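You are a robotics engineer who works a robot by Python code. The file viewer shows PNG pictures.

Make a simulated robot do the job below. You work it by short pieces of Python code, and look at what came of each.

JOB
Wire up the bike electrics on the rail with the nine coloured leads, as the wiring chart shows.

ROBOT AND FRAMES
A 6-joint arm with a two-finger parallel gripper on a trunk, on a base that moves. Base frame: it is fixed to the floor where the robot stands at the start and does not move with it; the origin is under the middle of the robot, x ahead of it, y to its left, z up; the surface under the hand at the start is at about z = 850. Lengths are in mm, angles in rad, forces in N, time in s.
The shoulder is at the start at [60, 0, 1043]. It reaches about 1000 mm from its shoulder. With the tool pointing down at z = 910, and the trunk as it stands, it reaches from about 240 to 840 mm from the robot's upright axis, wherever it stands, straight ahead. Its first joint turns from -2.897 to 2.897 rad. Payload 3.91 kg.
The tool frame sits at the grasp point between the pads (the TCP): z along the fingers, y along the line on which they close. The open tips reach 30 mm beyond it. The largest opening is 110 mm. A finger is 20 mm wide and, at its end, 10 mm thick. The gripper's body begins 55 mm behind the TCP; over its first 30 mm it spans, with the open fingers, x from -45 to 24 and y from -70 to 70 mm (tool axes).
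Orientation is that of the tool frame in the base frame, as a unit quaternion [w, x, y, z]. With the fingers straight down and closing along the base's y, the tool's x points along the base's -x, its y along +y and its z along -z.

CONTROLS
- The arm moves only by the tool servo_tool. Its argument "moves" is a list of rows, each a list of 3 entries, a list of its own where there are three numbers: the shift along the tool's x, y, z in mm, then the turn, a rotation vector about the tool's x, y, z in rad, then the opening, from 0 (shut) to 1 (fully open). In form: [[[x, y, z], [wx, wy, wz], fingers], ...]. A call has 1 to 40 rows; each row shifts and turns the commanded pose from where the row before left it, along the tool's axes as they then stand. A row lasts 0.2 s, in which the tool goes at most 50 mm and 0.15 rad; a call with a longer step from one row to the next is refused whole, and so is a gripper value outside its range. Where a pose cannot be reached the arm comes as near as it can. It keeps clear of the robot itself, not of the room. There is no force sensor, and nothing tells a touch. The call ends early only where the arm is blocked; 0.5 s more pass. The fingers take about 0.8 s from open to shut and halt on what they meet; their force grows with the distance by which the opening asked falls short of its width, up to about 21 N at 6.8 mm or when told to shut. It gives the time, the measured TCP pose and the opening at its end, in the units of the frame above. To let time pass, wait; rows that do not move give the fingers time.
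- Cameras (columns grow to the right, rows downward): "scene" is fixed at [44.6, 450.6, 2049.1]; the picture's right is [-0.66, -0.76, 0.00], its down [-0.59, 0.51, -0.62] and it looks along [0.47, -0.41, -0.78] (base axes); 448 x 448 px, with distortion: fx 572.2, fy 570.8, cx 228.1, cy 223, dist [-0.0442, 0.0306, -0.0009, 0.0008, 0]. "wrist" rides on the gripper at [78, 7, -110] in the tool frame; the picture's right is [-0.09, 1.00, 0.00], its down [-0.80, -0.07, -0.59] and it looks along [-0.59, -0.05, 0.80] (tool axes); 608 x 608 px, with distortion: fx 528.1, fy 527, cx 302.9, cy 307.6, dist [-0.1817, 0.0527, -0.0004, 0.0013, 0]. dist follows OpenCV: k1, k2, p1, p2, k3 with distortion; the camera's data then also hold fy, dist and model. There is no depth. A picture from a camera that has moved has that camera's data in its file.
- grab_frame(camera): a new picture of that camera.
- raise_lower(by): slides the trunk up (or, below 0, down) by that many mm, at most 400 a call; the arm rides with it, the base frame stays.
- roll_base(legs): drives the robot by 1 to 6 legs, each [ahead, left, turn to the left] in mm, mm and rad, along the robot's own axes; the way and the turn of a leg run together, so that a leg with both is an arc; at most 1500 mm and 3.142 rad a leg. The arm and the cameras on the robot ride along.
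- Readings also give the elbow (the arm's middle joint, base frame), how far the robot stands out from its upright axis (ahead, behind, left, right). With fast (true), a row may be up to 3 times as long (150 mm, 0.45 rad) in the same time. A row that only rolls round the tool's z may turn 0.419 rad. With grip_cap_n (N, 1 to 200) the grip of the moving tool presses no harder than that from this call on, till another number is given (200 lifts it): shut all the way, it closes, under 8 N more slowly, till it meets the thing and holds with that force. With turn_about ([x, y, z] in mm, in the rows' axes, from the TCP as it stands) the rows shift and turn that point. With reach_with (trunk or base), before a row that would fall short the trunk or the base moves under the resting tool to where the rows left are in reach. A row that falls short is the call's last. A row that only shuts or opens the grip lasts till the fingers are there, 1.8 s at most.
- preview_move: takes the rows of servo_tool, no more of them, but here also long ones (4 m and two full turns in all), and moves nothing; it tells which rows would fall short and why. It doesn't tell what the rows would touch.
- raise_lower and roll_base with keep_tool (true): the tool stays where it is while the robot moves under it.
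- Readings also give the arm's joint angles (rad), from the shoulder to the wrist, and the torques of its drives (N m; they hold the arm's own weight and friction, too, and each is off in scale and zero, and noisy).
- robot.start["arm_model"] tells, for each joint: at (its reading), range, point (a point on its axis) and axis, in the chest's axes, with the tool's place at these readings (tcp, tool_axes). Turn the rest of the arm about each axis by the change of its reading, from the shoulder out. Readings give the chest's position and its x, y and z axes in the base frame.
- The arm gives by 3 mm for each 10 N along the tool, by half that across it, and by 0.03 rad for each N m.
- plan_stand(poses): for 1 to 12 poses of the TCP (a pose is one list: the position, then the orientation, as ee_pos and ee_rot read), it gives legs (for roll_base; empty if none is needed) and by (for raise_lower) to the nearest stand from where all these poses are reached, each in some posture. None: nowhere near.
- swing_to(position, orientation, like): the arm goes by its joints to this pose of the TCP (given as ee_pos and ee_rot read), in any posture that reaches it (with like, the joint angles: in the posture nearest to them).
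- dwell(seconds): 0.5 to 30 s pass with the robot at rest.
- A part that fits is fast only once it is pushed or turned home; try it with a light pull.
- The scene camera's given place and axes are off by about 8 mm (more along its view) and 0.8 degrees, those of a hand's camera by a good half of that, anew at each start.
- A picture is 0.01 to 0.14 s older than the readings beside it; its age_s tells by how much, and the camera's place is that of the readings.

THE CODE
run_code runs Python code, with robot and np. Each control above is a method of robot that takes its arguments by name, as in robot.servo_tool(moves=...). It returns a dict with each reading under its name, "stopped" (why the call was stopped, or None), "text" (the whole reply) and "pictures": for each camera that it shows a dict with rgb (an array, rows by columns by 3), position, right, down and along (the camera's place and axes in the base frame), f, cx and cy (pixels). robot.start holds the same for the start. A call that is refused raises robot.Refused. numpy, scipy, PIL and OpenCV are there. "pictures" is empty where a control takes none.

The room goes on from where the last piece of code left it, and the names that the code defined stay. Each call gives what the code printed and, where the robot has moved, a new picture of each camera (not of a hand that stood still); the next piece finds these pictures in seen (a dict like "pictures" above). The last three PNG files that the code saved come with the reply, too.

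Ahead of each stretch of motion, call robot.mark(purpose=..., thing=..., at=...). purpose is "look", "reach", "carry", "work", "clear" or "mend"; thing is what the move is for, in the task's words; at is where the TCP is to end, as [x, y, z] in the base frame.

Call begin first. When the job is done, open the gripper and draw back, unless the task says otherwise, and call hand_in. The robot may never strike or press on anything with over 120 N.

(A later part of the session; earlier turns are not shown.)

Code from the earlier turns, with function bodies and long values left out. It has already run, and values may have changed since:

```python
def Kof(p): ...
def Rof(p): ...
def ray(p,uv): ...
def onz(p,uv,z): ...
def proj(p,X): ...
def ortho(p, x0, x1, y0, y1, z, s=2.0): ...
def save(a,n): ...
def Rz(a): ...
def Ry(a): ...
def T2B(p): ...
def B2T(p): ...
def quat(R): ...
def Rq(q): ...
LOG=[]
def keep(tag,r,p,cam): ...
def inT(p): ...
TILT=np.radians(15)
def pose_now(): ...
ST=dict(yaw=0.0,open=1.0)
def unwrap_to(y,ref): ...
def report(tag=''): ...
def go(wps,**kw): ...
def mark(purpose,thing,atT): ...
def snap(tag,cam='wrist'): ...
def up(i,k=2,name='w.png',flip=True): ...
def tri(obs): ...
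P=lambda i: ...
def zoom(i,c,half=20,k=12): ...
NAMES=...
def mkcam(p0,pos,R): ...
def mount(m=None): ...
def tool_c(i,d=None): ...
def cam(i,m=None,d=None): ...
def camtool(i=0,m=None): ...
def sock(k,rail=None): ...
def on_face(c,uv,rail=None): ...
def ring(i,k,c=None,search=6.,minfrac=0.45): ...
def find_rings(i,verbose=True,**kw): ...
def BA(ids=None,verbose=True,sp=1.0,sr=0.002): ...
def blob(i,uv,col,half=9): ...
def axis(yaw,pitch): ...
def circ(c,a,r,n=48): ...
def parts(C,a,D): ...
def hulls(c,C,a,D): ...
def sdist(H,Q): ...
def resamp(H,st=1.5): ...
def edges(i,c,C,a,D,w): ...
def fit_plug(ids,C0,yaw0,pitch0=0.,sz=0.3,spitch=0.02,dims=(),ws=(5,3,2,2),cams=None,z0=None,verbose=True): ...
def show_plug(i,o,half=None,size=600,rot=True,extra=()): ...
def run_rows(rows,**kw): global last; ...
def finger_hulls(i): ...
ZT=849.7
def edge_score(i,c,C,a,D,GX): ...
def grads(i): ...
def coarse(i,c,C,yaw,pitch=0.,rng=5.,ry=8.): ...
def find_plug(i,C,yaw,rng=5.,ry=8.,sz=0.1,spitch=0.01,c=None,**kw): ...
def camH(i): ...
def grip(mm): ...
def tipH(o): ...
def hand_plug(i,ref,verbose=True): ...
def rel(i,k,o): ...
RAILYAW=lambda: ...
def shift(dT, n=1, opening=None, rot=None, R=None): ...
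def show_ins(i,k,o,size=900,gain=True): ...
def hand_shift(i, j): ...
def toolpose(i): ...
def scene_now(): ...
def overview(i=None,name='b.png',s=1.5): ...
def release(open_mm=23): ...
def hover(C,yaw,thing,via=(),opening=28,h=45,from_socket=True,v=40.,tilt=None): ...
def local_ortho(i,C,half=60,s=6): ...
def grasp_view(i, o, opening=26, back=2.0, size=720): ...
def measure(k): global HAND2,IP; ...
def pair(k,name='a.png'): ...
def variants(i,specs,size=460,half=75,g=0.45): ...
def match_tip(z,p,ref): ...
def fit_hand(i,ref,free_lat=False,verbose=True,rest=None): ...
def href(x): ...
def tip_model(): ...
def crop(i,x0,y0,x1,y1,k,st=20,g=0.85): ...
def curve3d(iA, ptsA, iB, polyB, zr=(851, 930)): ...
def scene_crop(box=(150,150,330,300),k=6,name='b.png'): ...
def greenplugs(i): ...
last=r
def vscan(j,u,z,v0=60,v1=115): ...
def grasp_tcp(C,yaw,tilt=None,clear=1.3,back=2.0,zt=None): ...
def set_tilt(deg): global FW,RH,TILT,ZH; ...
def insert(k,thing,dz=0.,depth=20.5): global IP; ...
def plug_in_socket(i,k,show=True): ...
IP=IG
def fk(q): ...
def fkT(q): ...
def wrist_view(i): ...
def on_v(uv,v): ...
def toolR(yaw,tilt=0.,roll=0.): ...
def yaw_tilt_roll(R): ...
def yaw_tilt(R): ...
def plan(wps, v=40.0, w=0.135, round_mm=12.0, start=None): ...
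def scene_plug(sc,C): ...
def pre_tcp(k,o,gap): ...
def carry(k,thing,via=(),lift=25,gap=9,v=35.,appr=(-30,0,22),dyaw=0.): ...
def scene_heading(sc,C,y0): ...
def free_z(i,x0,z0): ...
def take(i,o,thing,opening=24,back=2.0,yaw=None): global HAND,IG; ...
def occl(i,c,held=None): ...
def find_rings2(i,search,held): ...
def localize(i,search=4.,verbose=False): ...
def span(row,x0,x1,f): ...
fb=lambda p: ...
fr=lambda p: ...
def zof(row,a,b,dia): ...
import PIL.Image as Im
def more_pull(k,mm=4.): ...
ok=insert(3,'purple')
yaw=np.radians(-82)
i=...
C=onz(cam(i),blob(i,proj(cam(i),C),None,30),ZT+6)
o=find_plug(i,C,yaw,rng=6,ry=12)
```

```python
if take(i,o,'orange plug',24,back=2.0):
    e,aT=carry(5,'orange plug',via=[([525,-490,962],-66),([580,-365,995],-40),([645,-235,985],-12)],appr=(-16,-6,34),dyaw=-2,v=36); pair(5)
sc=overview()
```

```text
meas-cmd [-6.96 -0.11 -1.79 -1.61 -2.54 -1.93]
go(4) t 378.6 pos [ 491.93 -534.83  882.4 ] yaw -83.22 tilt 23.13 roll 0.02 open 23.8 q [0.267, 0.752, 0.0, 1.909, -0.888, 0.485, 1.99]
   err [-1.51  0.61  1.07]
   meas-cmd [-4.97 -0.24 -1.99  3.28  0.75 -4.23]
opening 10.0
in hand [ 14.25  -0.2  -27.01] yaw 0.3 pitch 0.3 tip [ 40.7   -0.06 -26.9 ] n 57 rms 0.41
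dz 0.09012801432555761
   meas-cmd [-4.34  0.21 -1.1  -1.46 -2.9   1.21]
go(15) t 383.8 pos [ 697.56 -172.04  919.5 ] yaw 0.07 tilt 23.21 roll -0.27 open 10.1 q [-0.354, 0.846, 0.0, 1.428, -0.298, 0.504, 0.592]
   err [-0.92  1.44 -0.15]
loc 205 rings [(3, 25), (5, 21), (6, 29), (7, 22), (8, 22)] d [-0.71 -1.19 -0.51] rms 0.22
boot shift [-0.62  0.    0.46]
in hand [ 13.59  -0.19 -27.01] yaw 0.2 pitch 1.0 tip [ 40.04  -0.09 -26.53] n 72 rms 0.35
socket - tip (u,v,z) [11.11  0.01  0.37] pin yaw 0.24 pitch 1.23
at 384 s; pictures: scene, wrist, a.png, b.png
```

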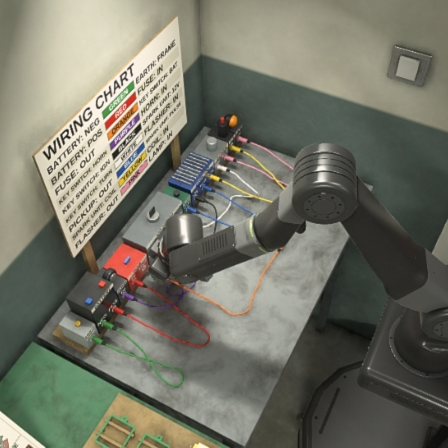

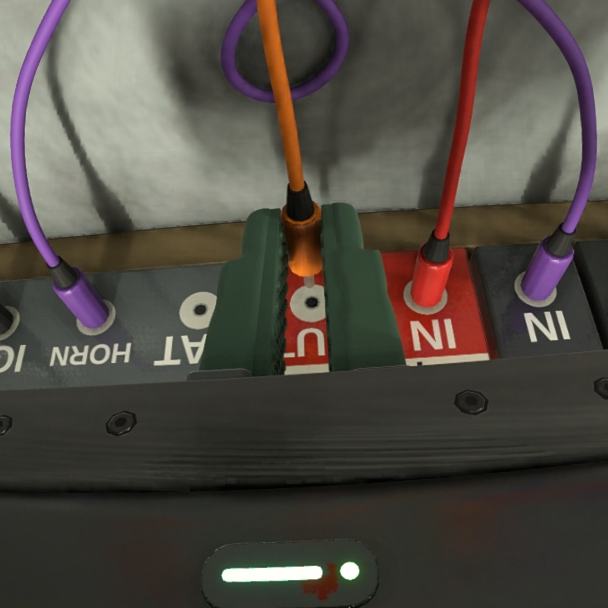

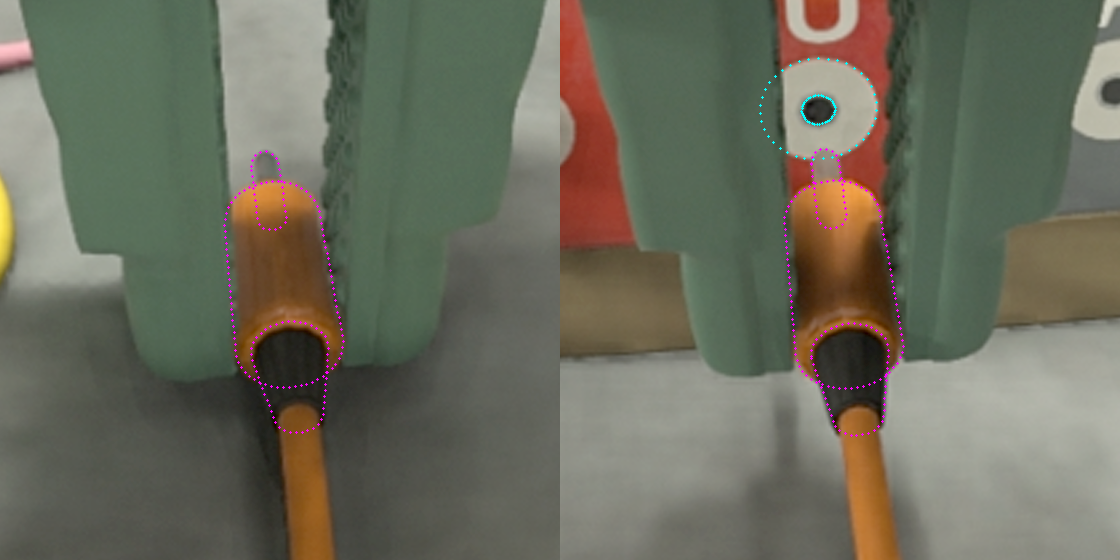

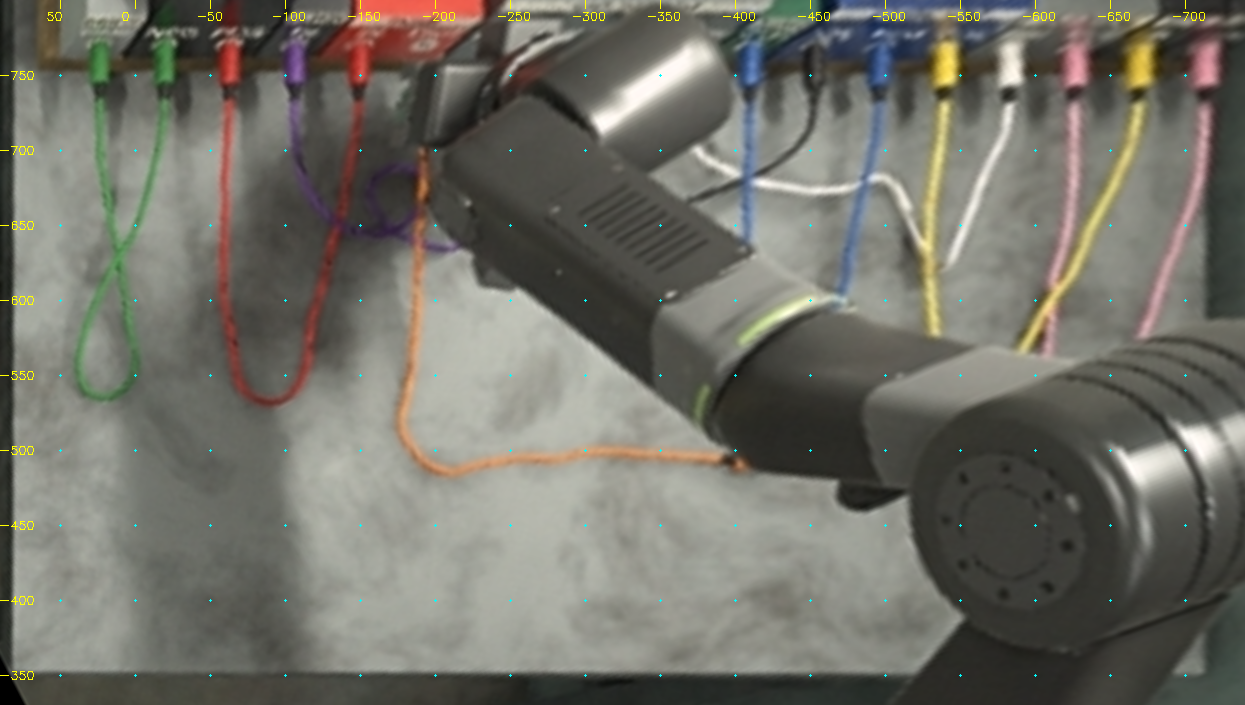

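```python
ok=insert(5,'orange'); print(ok)
save(np.hstack([(255*(crop(x,270,190,345,310,5)/255.)**0.6).astype('u1') for x in (178,len(LOG)-1)]),'a.png'); sc=overview()
```

```text
socket - tip (u,v,z) [11.11  0.01  0.37] pin yaw 0.24 pitch 1.23
   meas-cmd [-6.46 -0.94 -2.47 -3.38 -2.54  0.82]
loc 207 rings [(3, 27), (4, 28), (5, 19), (6, 36), (7, 31), (8, 16)] d [-0.16 -0.43 -0.03] rms 0.17
socket - tip (u,v,z) [4.32 0.44 0.75] pin yaw 0.24 pitch 1.20
   meas-cmd [-13.27  -0.87  -2.14  -4.55  12.45  -0.2 ]
loc 208 rings [(3, 34), (4, 31), (6, 67), (7, 33)] d [ 0.05 -0.26 -0.71] rms 0.21
socket - tip (u,v,z) [-14.37  -0.01   0.58] pin yaw 0.19 pitch 0.39
PRESSED depth 14.32 slip -0.05 (0.78) wrist torque -2.97
   meas-cmd [-2.61 -1.36 -2.32  0.14 -7.19 -0.47]
loc 209 rings [(3, 36), (4, 36), (6, 72), (7, 31)] d [-0.35  0.02 -0.43] rms 0.21
socket - tip (u,v,z) [-14.3    0.03   0.46] pin yaw 0.17 pitch 1.56
PULLED depth 14.23 slip -0.07 wrist torque 1.03
True
at 387 s; pictures: scene, wrist, a.png, b.png
```

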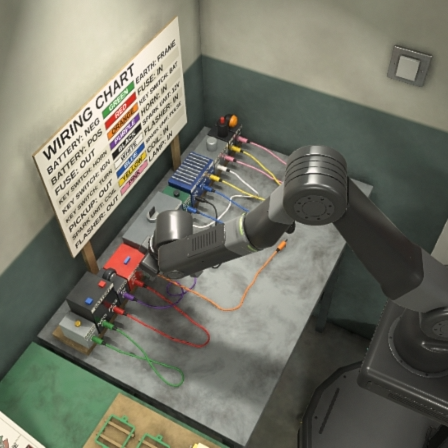

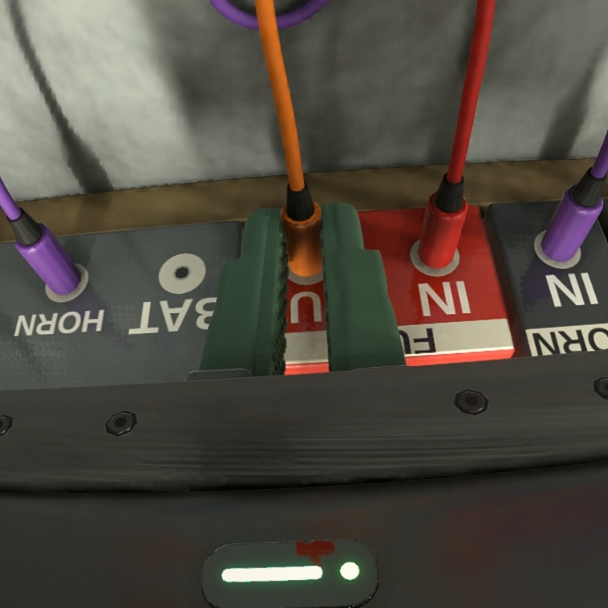

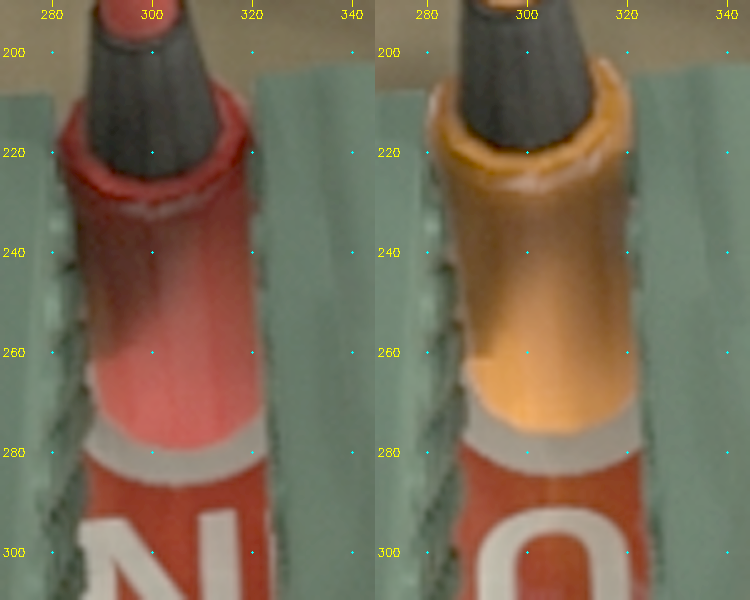

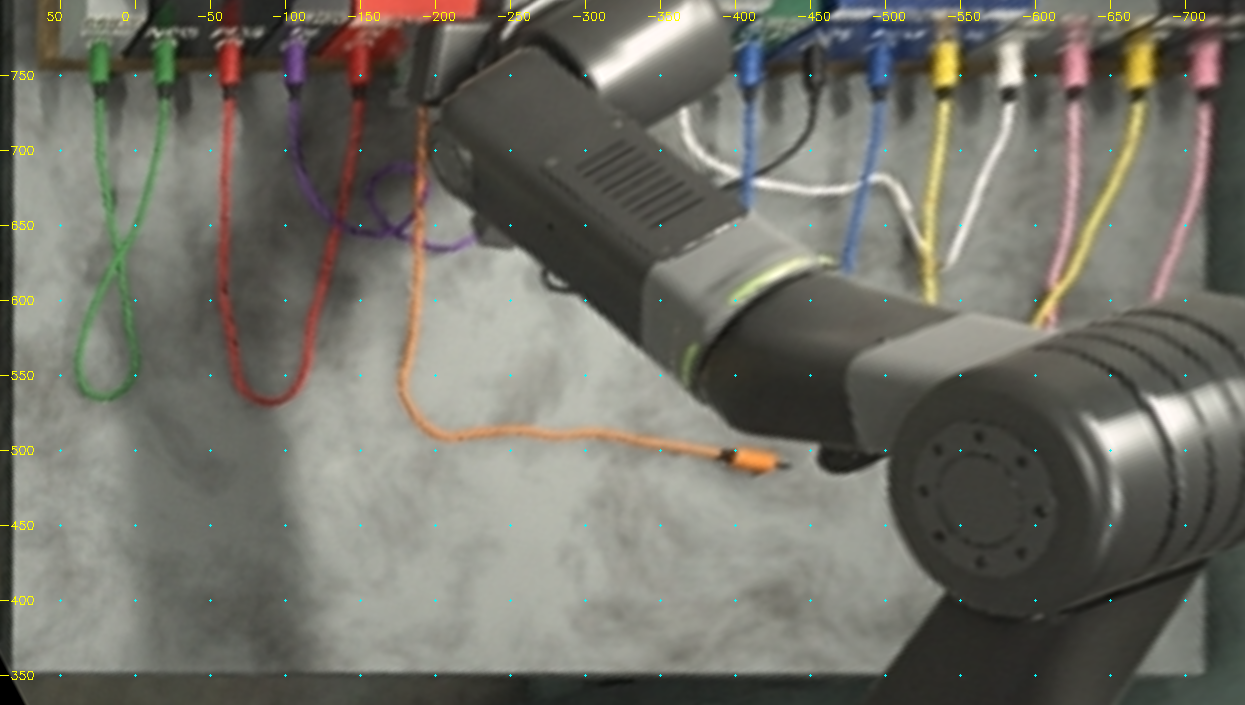

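```python
C=scene_plug(sc,[492,-413]); print(C); C=C+[-4,1,0]; yaw=np.radians(-100)
release()
i=hover(C,yaw,'second orange plug',via=[(np.array([610,-265,972.]),np.radians(-42),TILT,26)],opening=27,h=45)
sc=overview()
o=find_plug(i,C,yaw,rng=8,ry=12); save(grasp_view(i,o,24,back=2,size=480),'a.png')
```

```text
[ 490.02 -412.17  855.7 ]
   meas-cmd [-5.26 -0.43 -1.72 -7.15 -1.42 -0.33]
opening 22.6
   meas-cmd [-6.24 -0.18 -2.15 -5.51  0.52 -1.53]
go(15) t 391.7 pos [ 487.44 -397.95  925.5 ] yaw -100.07 tilt 22.93 roll -0.13 open 26.4 q [-0.094, 0.641, 0.0, 1.876, -0.541, 0.813, 2.257]
   err [-0.89  0.13 -1.71]
plug [ 486.72 -409.76  855.68] yaw -100.6 pitch -0.3 {} n 155 rms 0.34
at 392 s; pictures: scene, wrist, b.png, a.png
```

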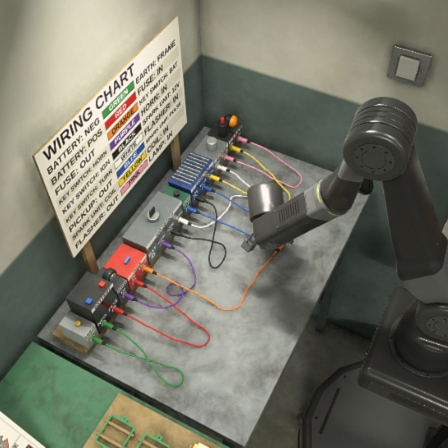

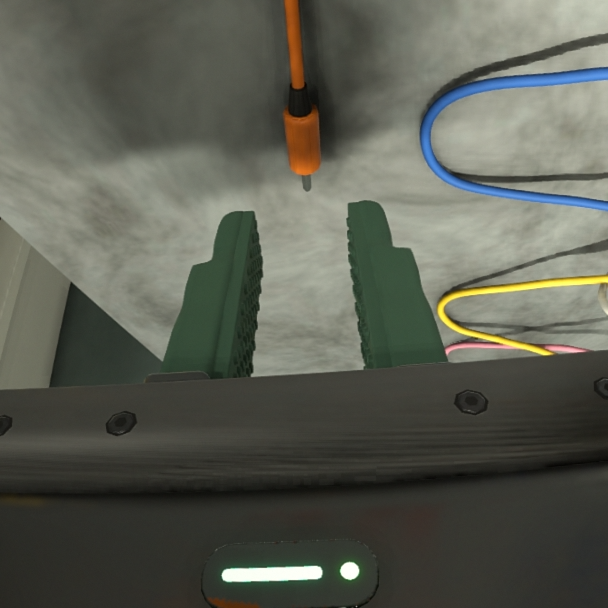

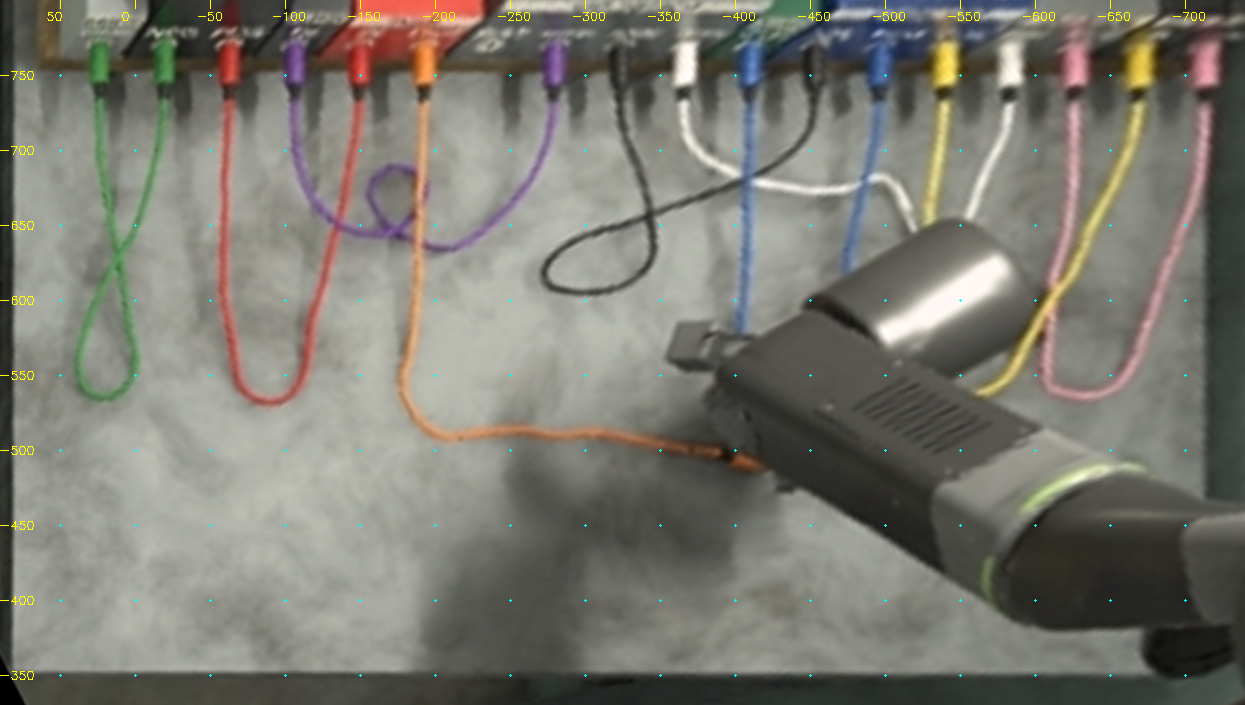

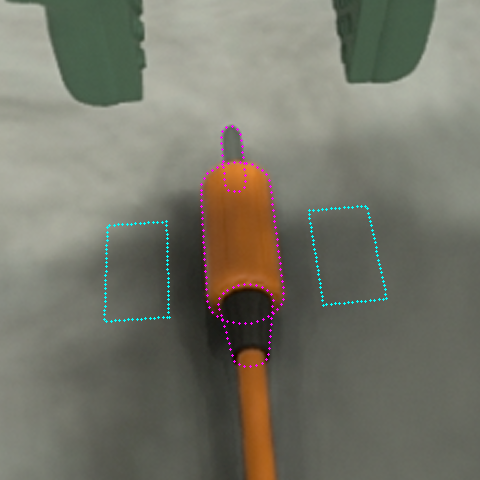

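```python
if take(i,o,'second orange plug',24,back=2.0):
    e,aT=carry(6,'orange plug',via=[([538,-383,955],-80),([612,-342,985],-52),([668,-272,980],-22)],appr=(-12,-6,34),dyaw=-3,v=35); pair(6)
sc=overview()
```

```text
meas-cmd [-6.09 -0.06 -0.99 -3.34 -1.45  3.2 ]
go(4) t 393.1 pos [ 489.25 -396.07  882.9 ] yaw -100.37 tilt 22.86 roll 0.02 open 23.8 q [-0.093, 0.742, 0.0, 1.897, -0.606, 0.712, 2.358]
   err [0.07 0.62 0.86]
   meas-cmd [-5.96 -0.54 -0.59 -1.63 -0.49  2.95]
opening 10.4
in hand [ 14.43  -0.13 -27.58] yaw 0.6 pitch -0.1 tip [ 40.88   0.16 -27.63] n 56 rms 0.34
dz 0.8901280143255121
   meas-cmd [-7.13 -0.48 -1.47 -1.95 -4.16 -3.5 ]
go(16) t 397.6 pos [ 697.5  -216.24  919.7 ] yaw -0.61 tilt 23.21 roll -0.02 open 10.6 q [-0.279, 0.834, 0.0, 1.447, -0.246, 0.483, 0.489]
   err [-0.63 -0.61 -0.69]
loc 214 rings [(4, 27), (5, 14), (6, 32), (8, 25), (9, 19)] d [-0.27 -0.22 -1.07] rms 0.19
boot shift [0.17 1.   0.49]
in hand [ 14.36  -0.2  -27.58] yaw 0.4 pitch 0.3 tip [ 40.81  -0.03 -27.45] n 69 rms 0.45
socket - tip (u,v,z) [9.09 1.58 1.45] pin yaw -0.25 pitch 0.45
at 398 s; pictures: scene, wrist, a.png, b.png
```

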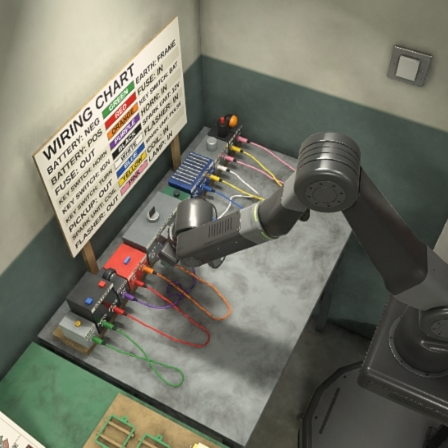

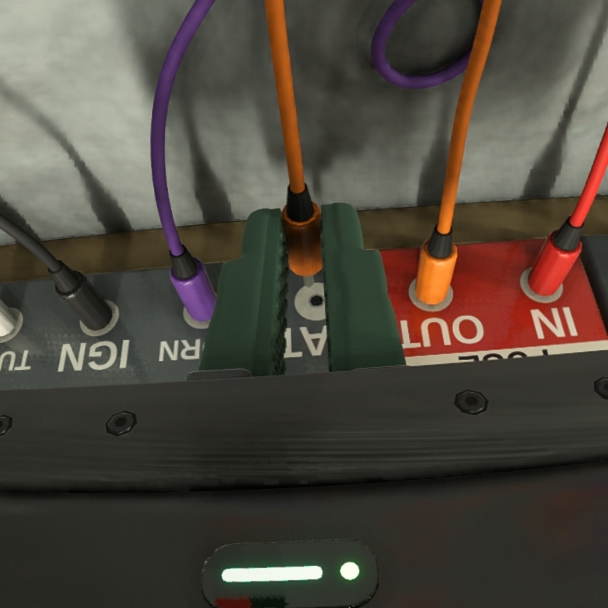

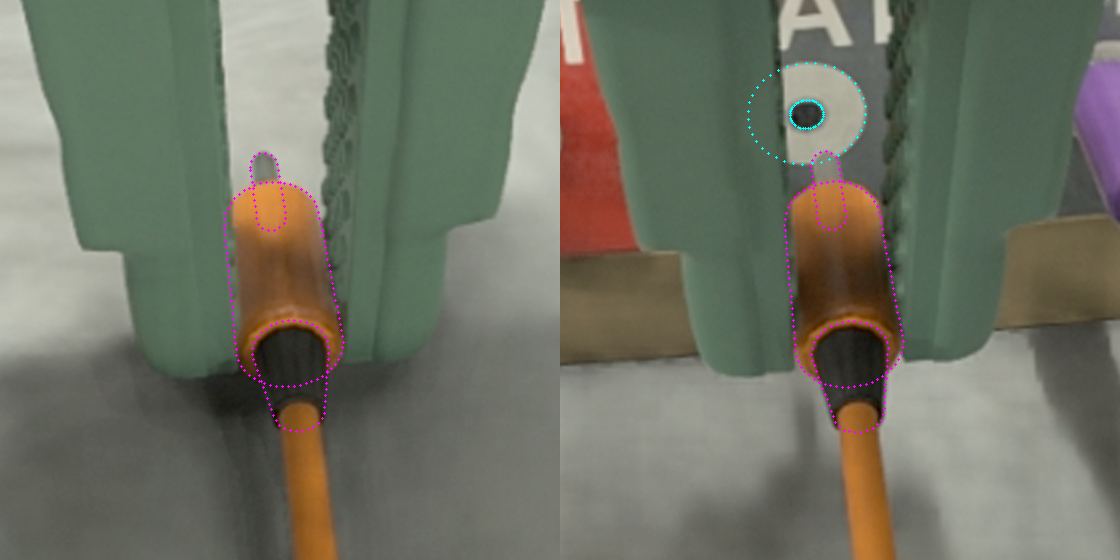

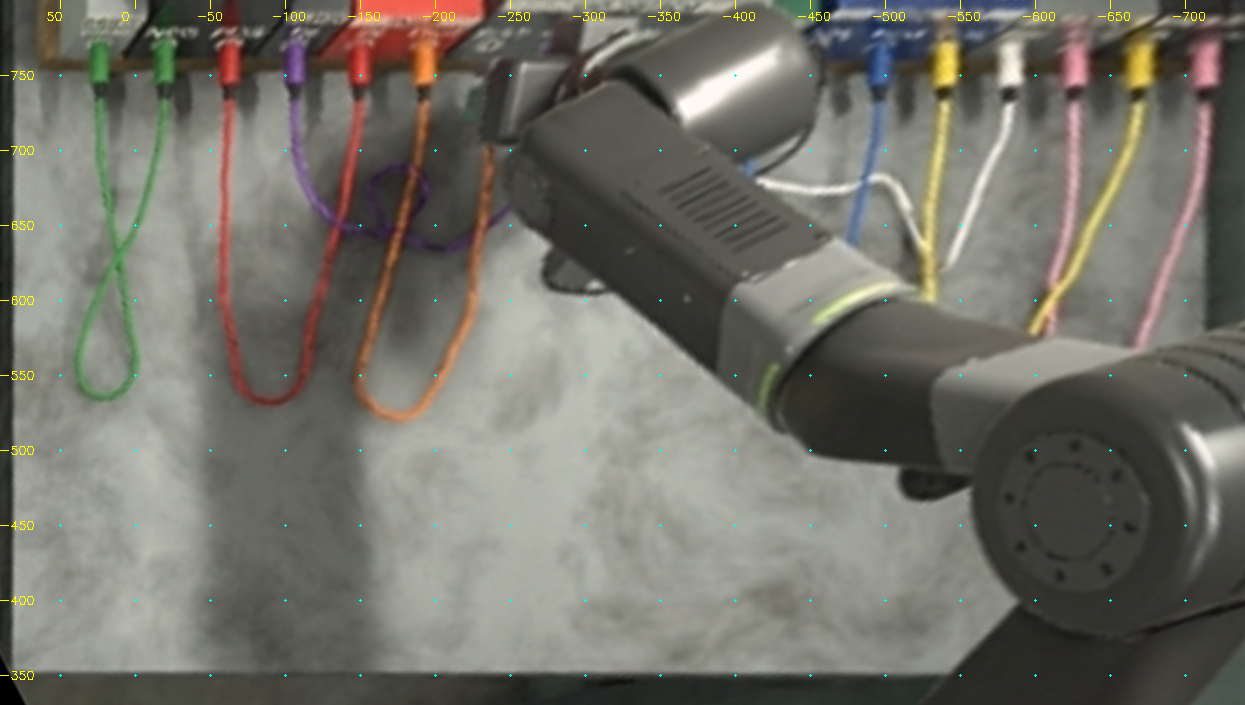

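```python
ok=insert(6,'orange'); print(ok)
save(np.hstack([(255*(crop(x,270,190,345,310,5)/255.)**0.6).astype('u1') for x in (178,len(LOG)-1)]),'a.png')
```

```text
socket - tip (u,v,z) [9.09 1.58 1.45] pin yaw -0.25 pitch 0.45
   meas-cmd [-5.72 -0.01 -1.8  -1.56 -4.24 -5.43]
loc 216 rings [(4, 35), (5, 22), (6, 16), (8, 31), (9, 13)] d [-0.06  0.09 -0.48] rms 0.14
socket - tip (u,v,z) [ 2.23 -0.31  0.53] pin yaw -0.37 pitch 0.41
   meas-cmd [-11.7   -0.89  -2.36  -1.61  10.14  -1.81]
loc 217 rings [(4, 32), (5, 27), (7, 25), (8, 33)] d [-0.71  0.27 -0.18] rms 0.16
socket - tip (u,v,z) [-13.7   -0.17   0.27] pin yaw -0.17 pitch -0.31
PRESSED depth 13.59 slip -0.11 (0.86) wrist torque -2.63
   meas-cmd [ -4.41  -0.22  -2.16  -0.07 -10.92   1.27]
loc 218 rings [(4, 31), (5, 28), (7, 19), (8, 31)] d [-0.02 -0.12 -0.56] rms 0.19
socket - tip (u,v,z) [-13.23  -0.16   0.08] pin yaw -0.05 pitch 0.80
PULLED depth 13.13 slip -0.10 wrist torque 1.17
True
at 401 s; pictures: scene, wrist, a.png
```

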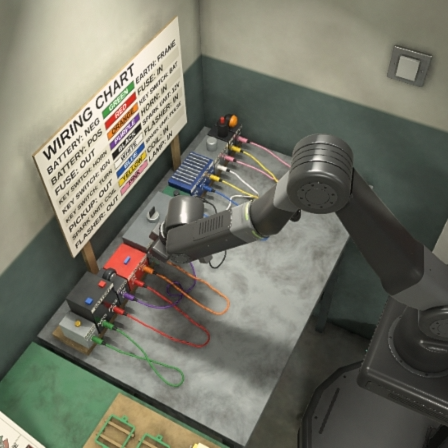

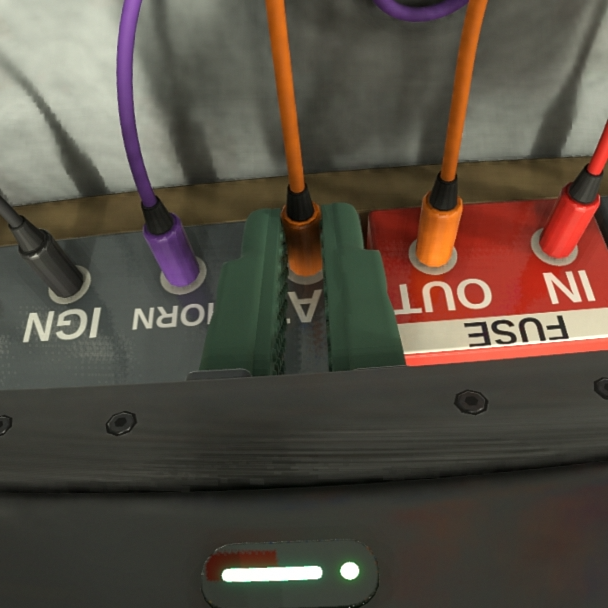

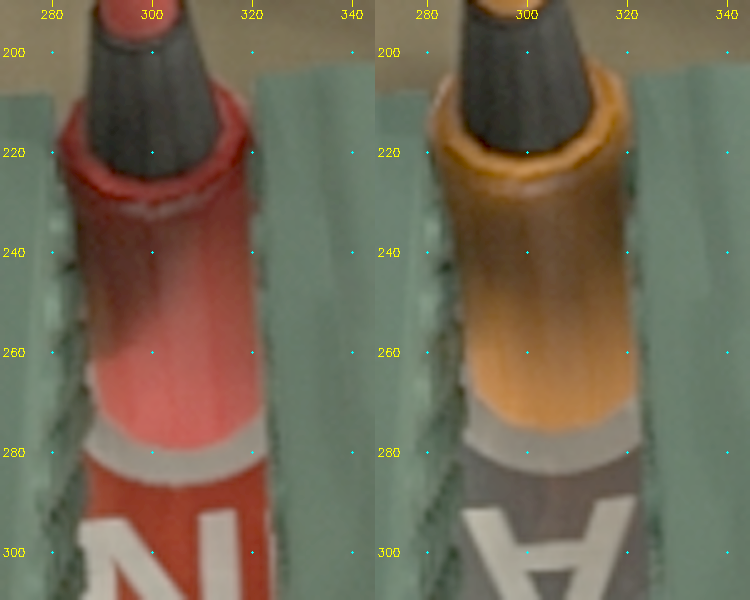

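```python
def gapm(k):
    o=tip_model(); j=snap('chk %d'%k); localize(j); e2,_=rel(j,k,o); sh=hand_shift(j,IP); print('depth %.2f'%(-e2[0]+sh[0])); return j
j=gapm(6); j=gapm(6)
save(np.hstack([(255*(crop(x,280,255,330,295,10)/255.)**0.6).astype('u1') for x in (217,218,j)]),'a.png')
```

```text
loc 219 rings [(4, 31), (5, 28), (7, 20), (8, 30)] d [-0.02 -0.12 -0.57] rms 0.18
socket - tip (u,v,z) [-13.23  -0.16   0.09] pin yaw -0.05 pitch 0.80
depth 13.14
loc 220 rings [(4, 31), (5, 28), (7, 20), (8, 30)] d [-0.01 -0.12 -0.57] rms 0.19
socket - tip (u,v,z) [-13.24  -0.16   0.09] pin yaw -0.05 pitch 0.80
depth 13.14
at 401 s; pictures: a.png
```

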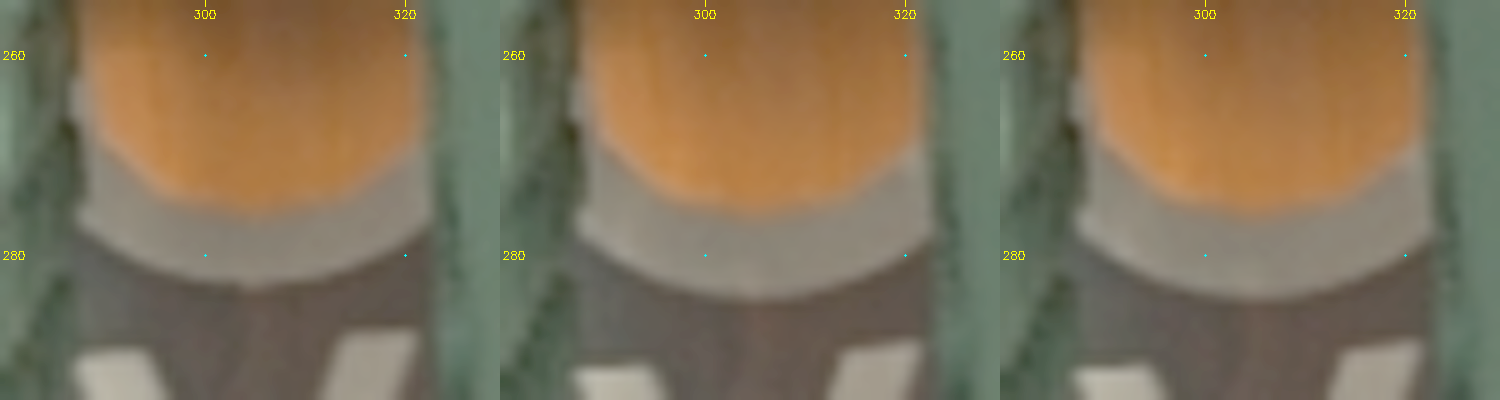

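```python
o=tip_model(); mark('work','press the orange plug home in '+NAMES[6],pre_tcp(6,o,-13.7))
run_rows(shift([12.5,0,0],3)); j1=gapm(6); print('torque',last['joint torques'][5])
mark('work','light pull on the orange plug',pre_tcp(6,o,-13)); run_rows(shift([-10.5,0,0],3)); j2=gapm(6); print('torque',last['joint torques'][5])
save(np.hstack([(255*(crop(x,280,255,330,295,10)/255.)**0.6).astype('u1') for x in (217,j1,j2)]),'a.png')
```

```text
meas-cmd [-15.13  -0.58  -1.13  -1.98  18.6   -2.26]
loc 221 rings [(4, 33), (5, 29), (7, 26), (8, 33)] d [-0.31  0.25 -0.79] rms 0.16
socket - tip (u,v,z) [-13.8   -0.14   0.46] pin yaw -0.16 pitch -0.81
depth 13.49
torque -4.18
   meas-cmd [-4.62  0.84 -2.53 -1.58 -2.24 -3.43]
loc 222 rings [(4, 36), (5, 37), (7, 26), (8, 34)] d [-0.85 -0.81 -0.13] rms 0.17
socket - tip (u,v,z) [-13.81  -0.03   0.31] pin yaw -0.20 pitch 0.39
depth 13.41
torque -0.37
at 403 s; pictures: scene, wrist, a.png
```

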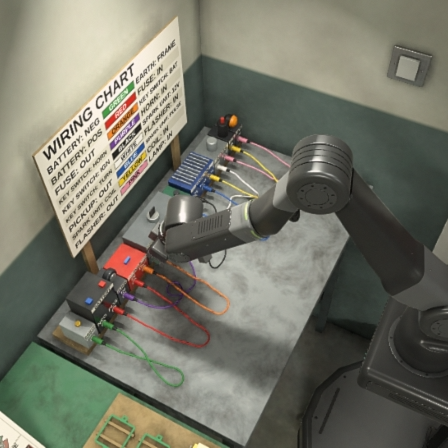

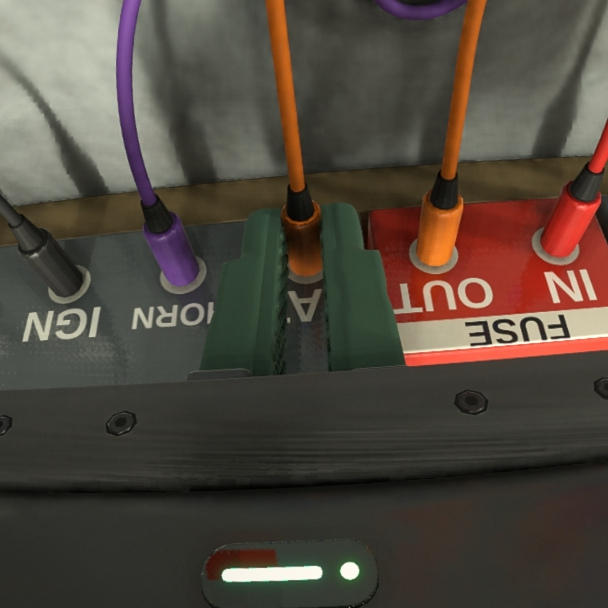

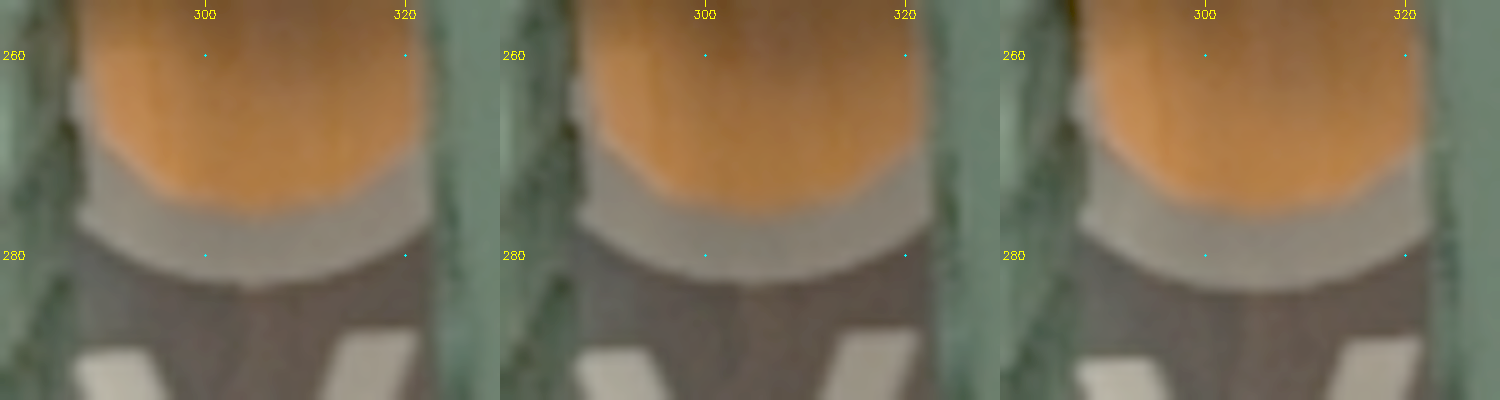

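```python
release(); p,_=pose_now(); y0=ST['yaw']; END=np.array([445,-320,1080.])
wp=[(p+[-3,0,20],y0,TILT,23),(p+[-24,0,42],y0,TILT,23),(np.array([610,-255,1015.]),0.,TILT,70),(END,0.,TILT,110)]
rows,_=plan(wp,v=40,round_mm=7); print(robot.preview_move(moves=rows)['text'][:150])
mark('clear','draw back from the wired rail',END); go(wp,v=40,round_mm=7)
sc=overview(); w=snap('final')
save(np.array(Im.fromarray(LOG[w]['p']['rgb'][60:400][::-1,::-1]).resize((1824,1020),Im.LANCZOS)),'a.png')
save(crop(sc,20,0,330,400,4),'c.png')
```

```text
meas-cmd [-5.59 -0.29 -1.13 -1.97 -2.16 -1.5 ]
opening 23.6
every row is in reach
   meas-cmd [-7.68  0.08 -3.92 -7.83 -1.22 -0.86]
go(10) t 406.7 pos [ 443.42 -320.36 1077.6 ] yaw 0.04 tilt 22.95 roll -0.34 open 109.8 q [-0.176, 0.061, 0.0, 2.004, -0.115, 0.688, 0.253]
   err [-1.58 -0.36 -2.4 ]
at 407 s; pictures: scene, wrist, b.png, a.png, c.png
```

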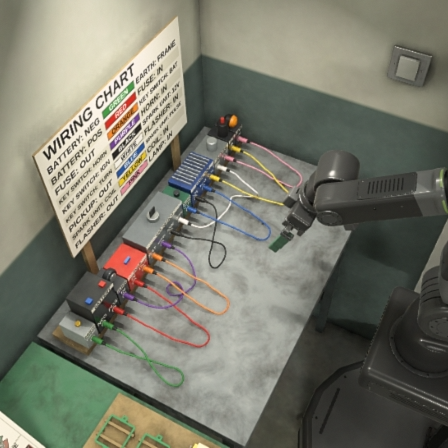

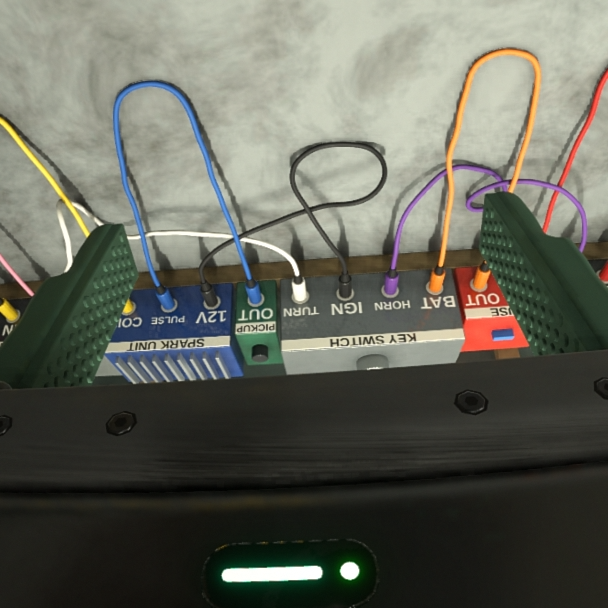

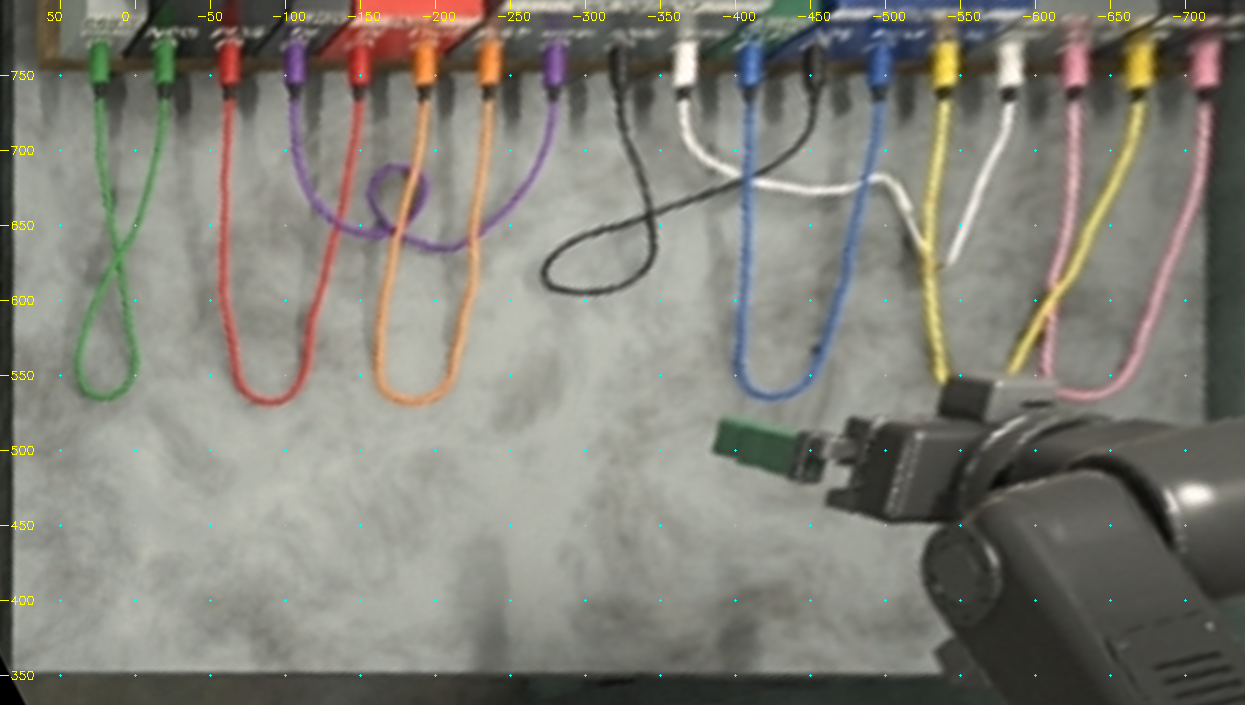

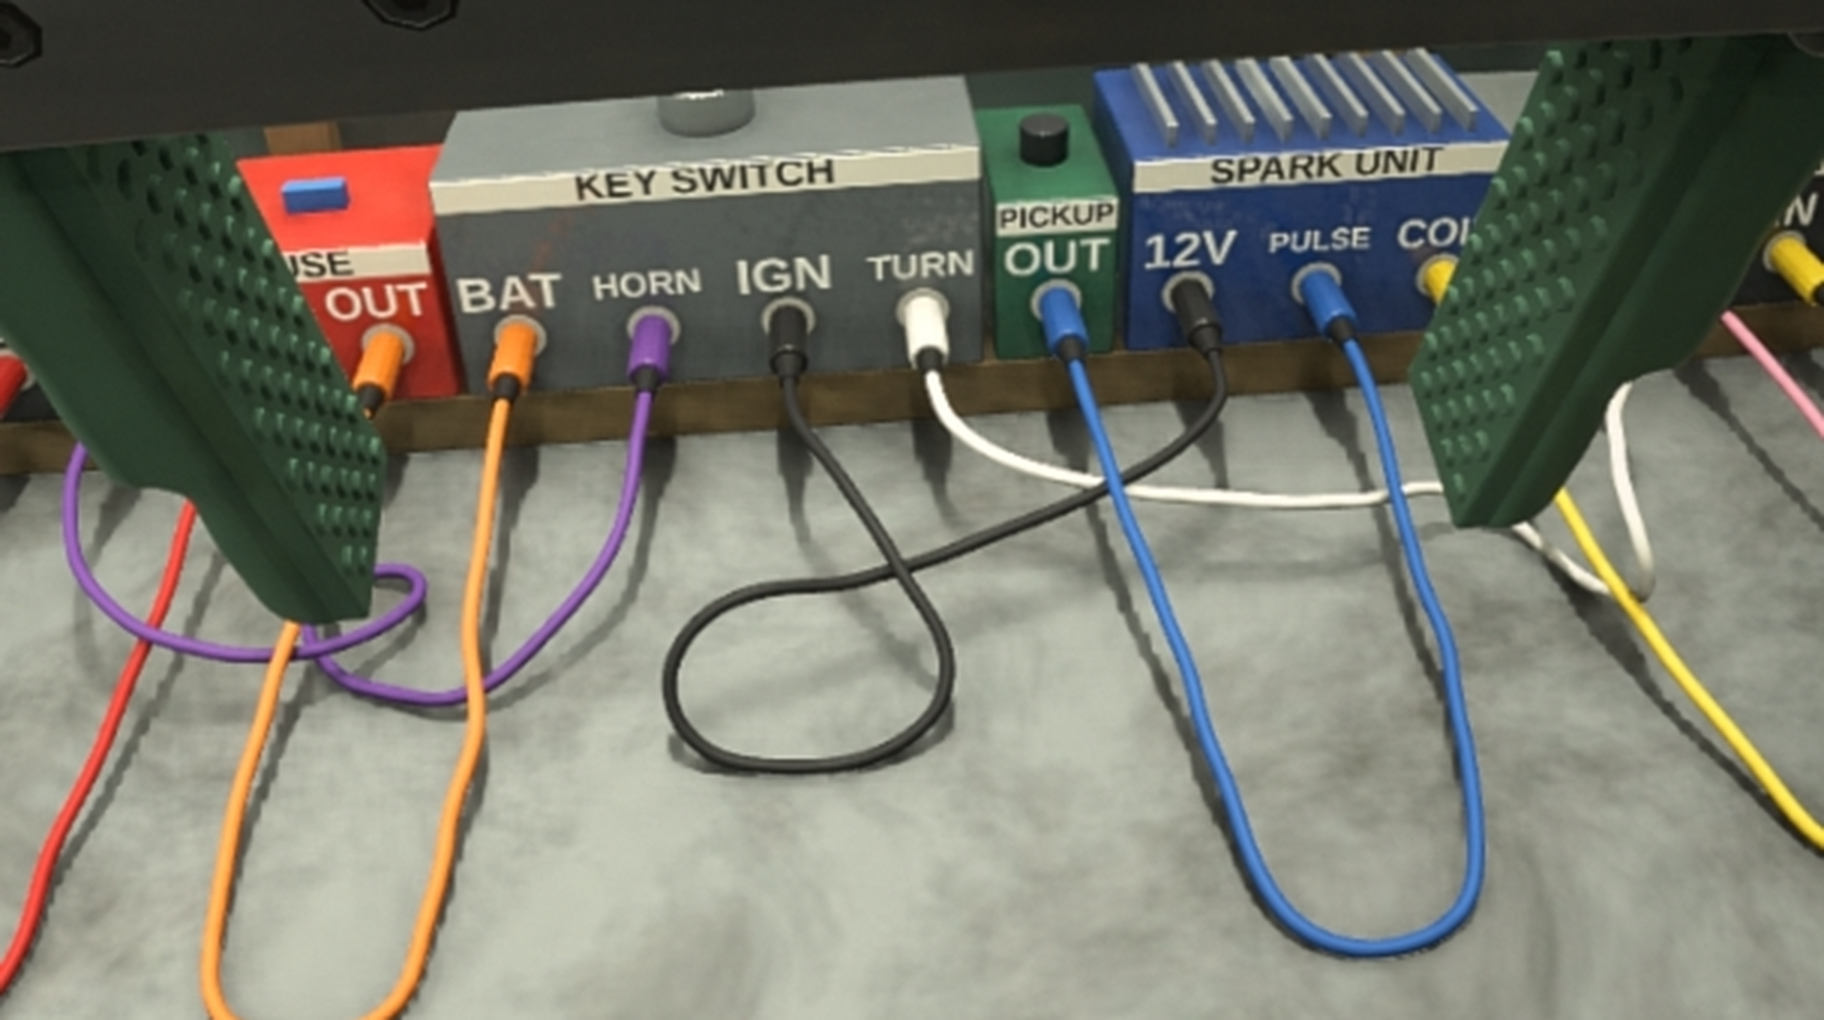

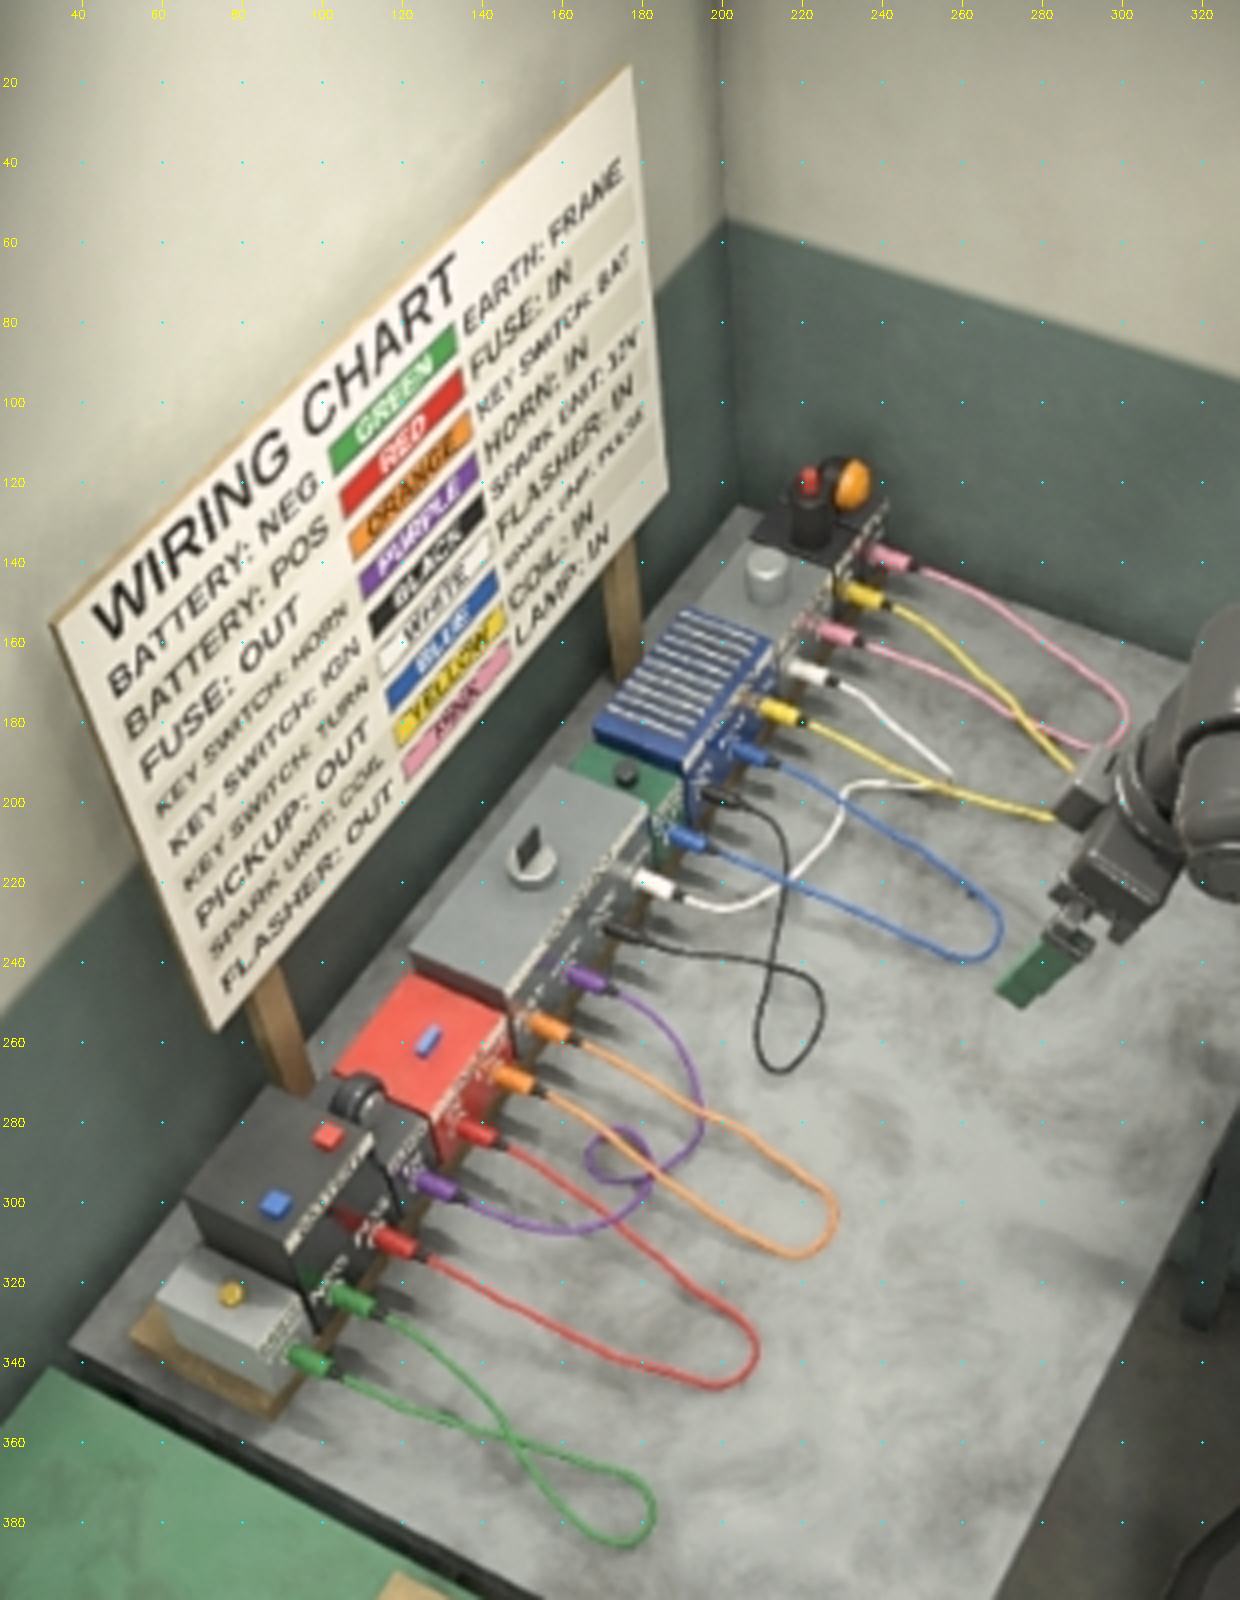

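```python
import cv2
ims=[scene_now() for _ in range(4)]
avg=np.mean([LOG[k]['p']['rgb'].astype(float) for k in ims],0).astype('u1')
src=np.float32([[32.5,155.5],[177,15.5],[186.5,122],[73.5,257.5]]); dst=np.float32([[0,0],[1200,0],[1200,620],[0,620]])
ch=cv2.warpPerspective(avg,cv2.getPerspectiveTransform(src,dst),(1200,620),flags=cv2.INTER_CUBIC); save(ch,'a.png')
save(ortho(cam(ims[-1]),680,780,-720,70,893,2.2),'b.png')
s0=robot.start['pictures']['scene']['rgb']
save(np.array(Im.fromarray(np.hstack([s0,avg])).resize((1792,896),Im.LANCZOS)),'c.png')
```

```text
at 407 s; pictures: a.png, b.png, c.png
```

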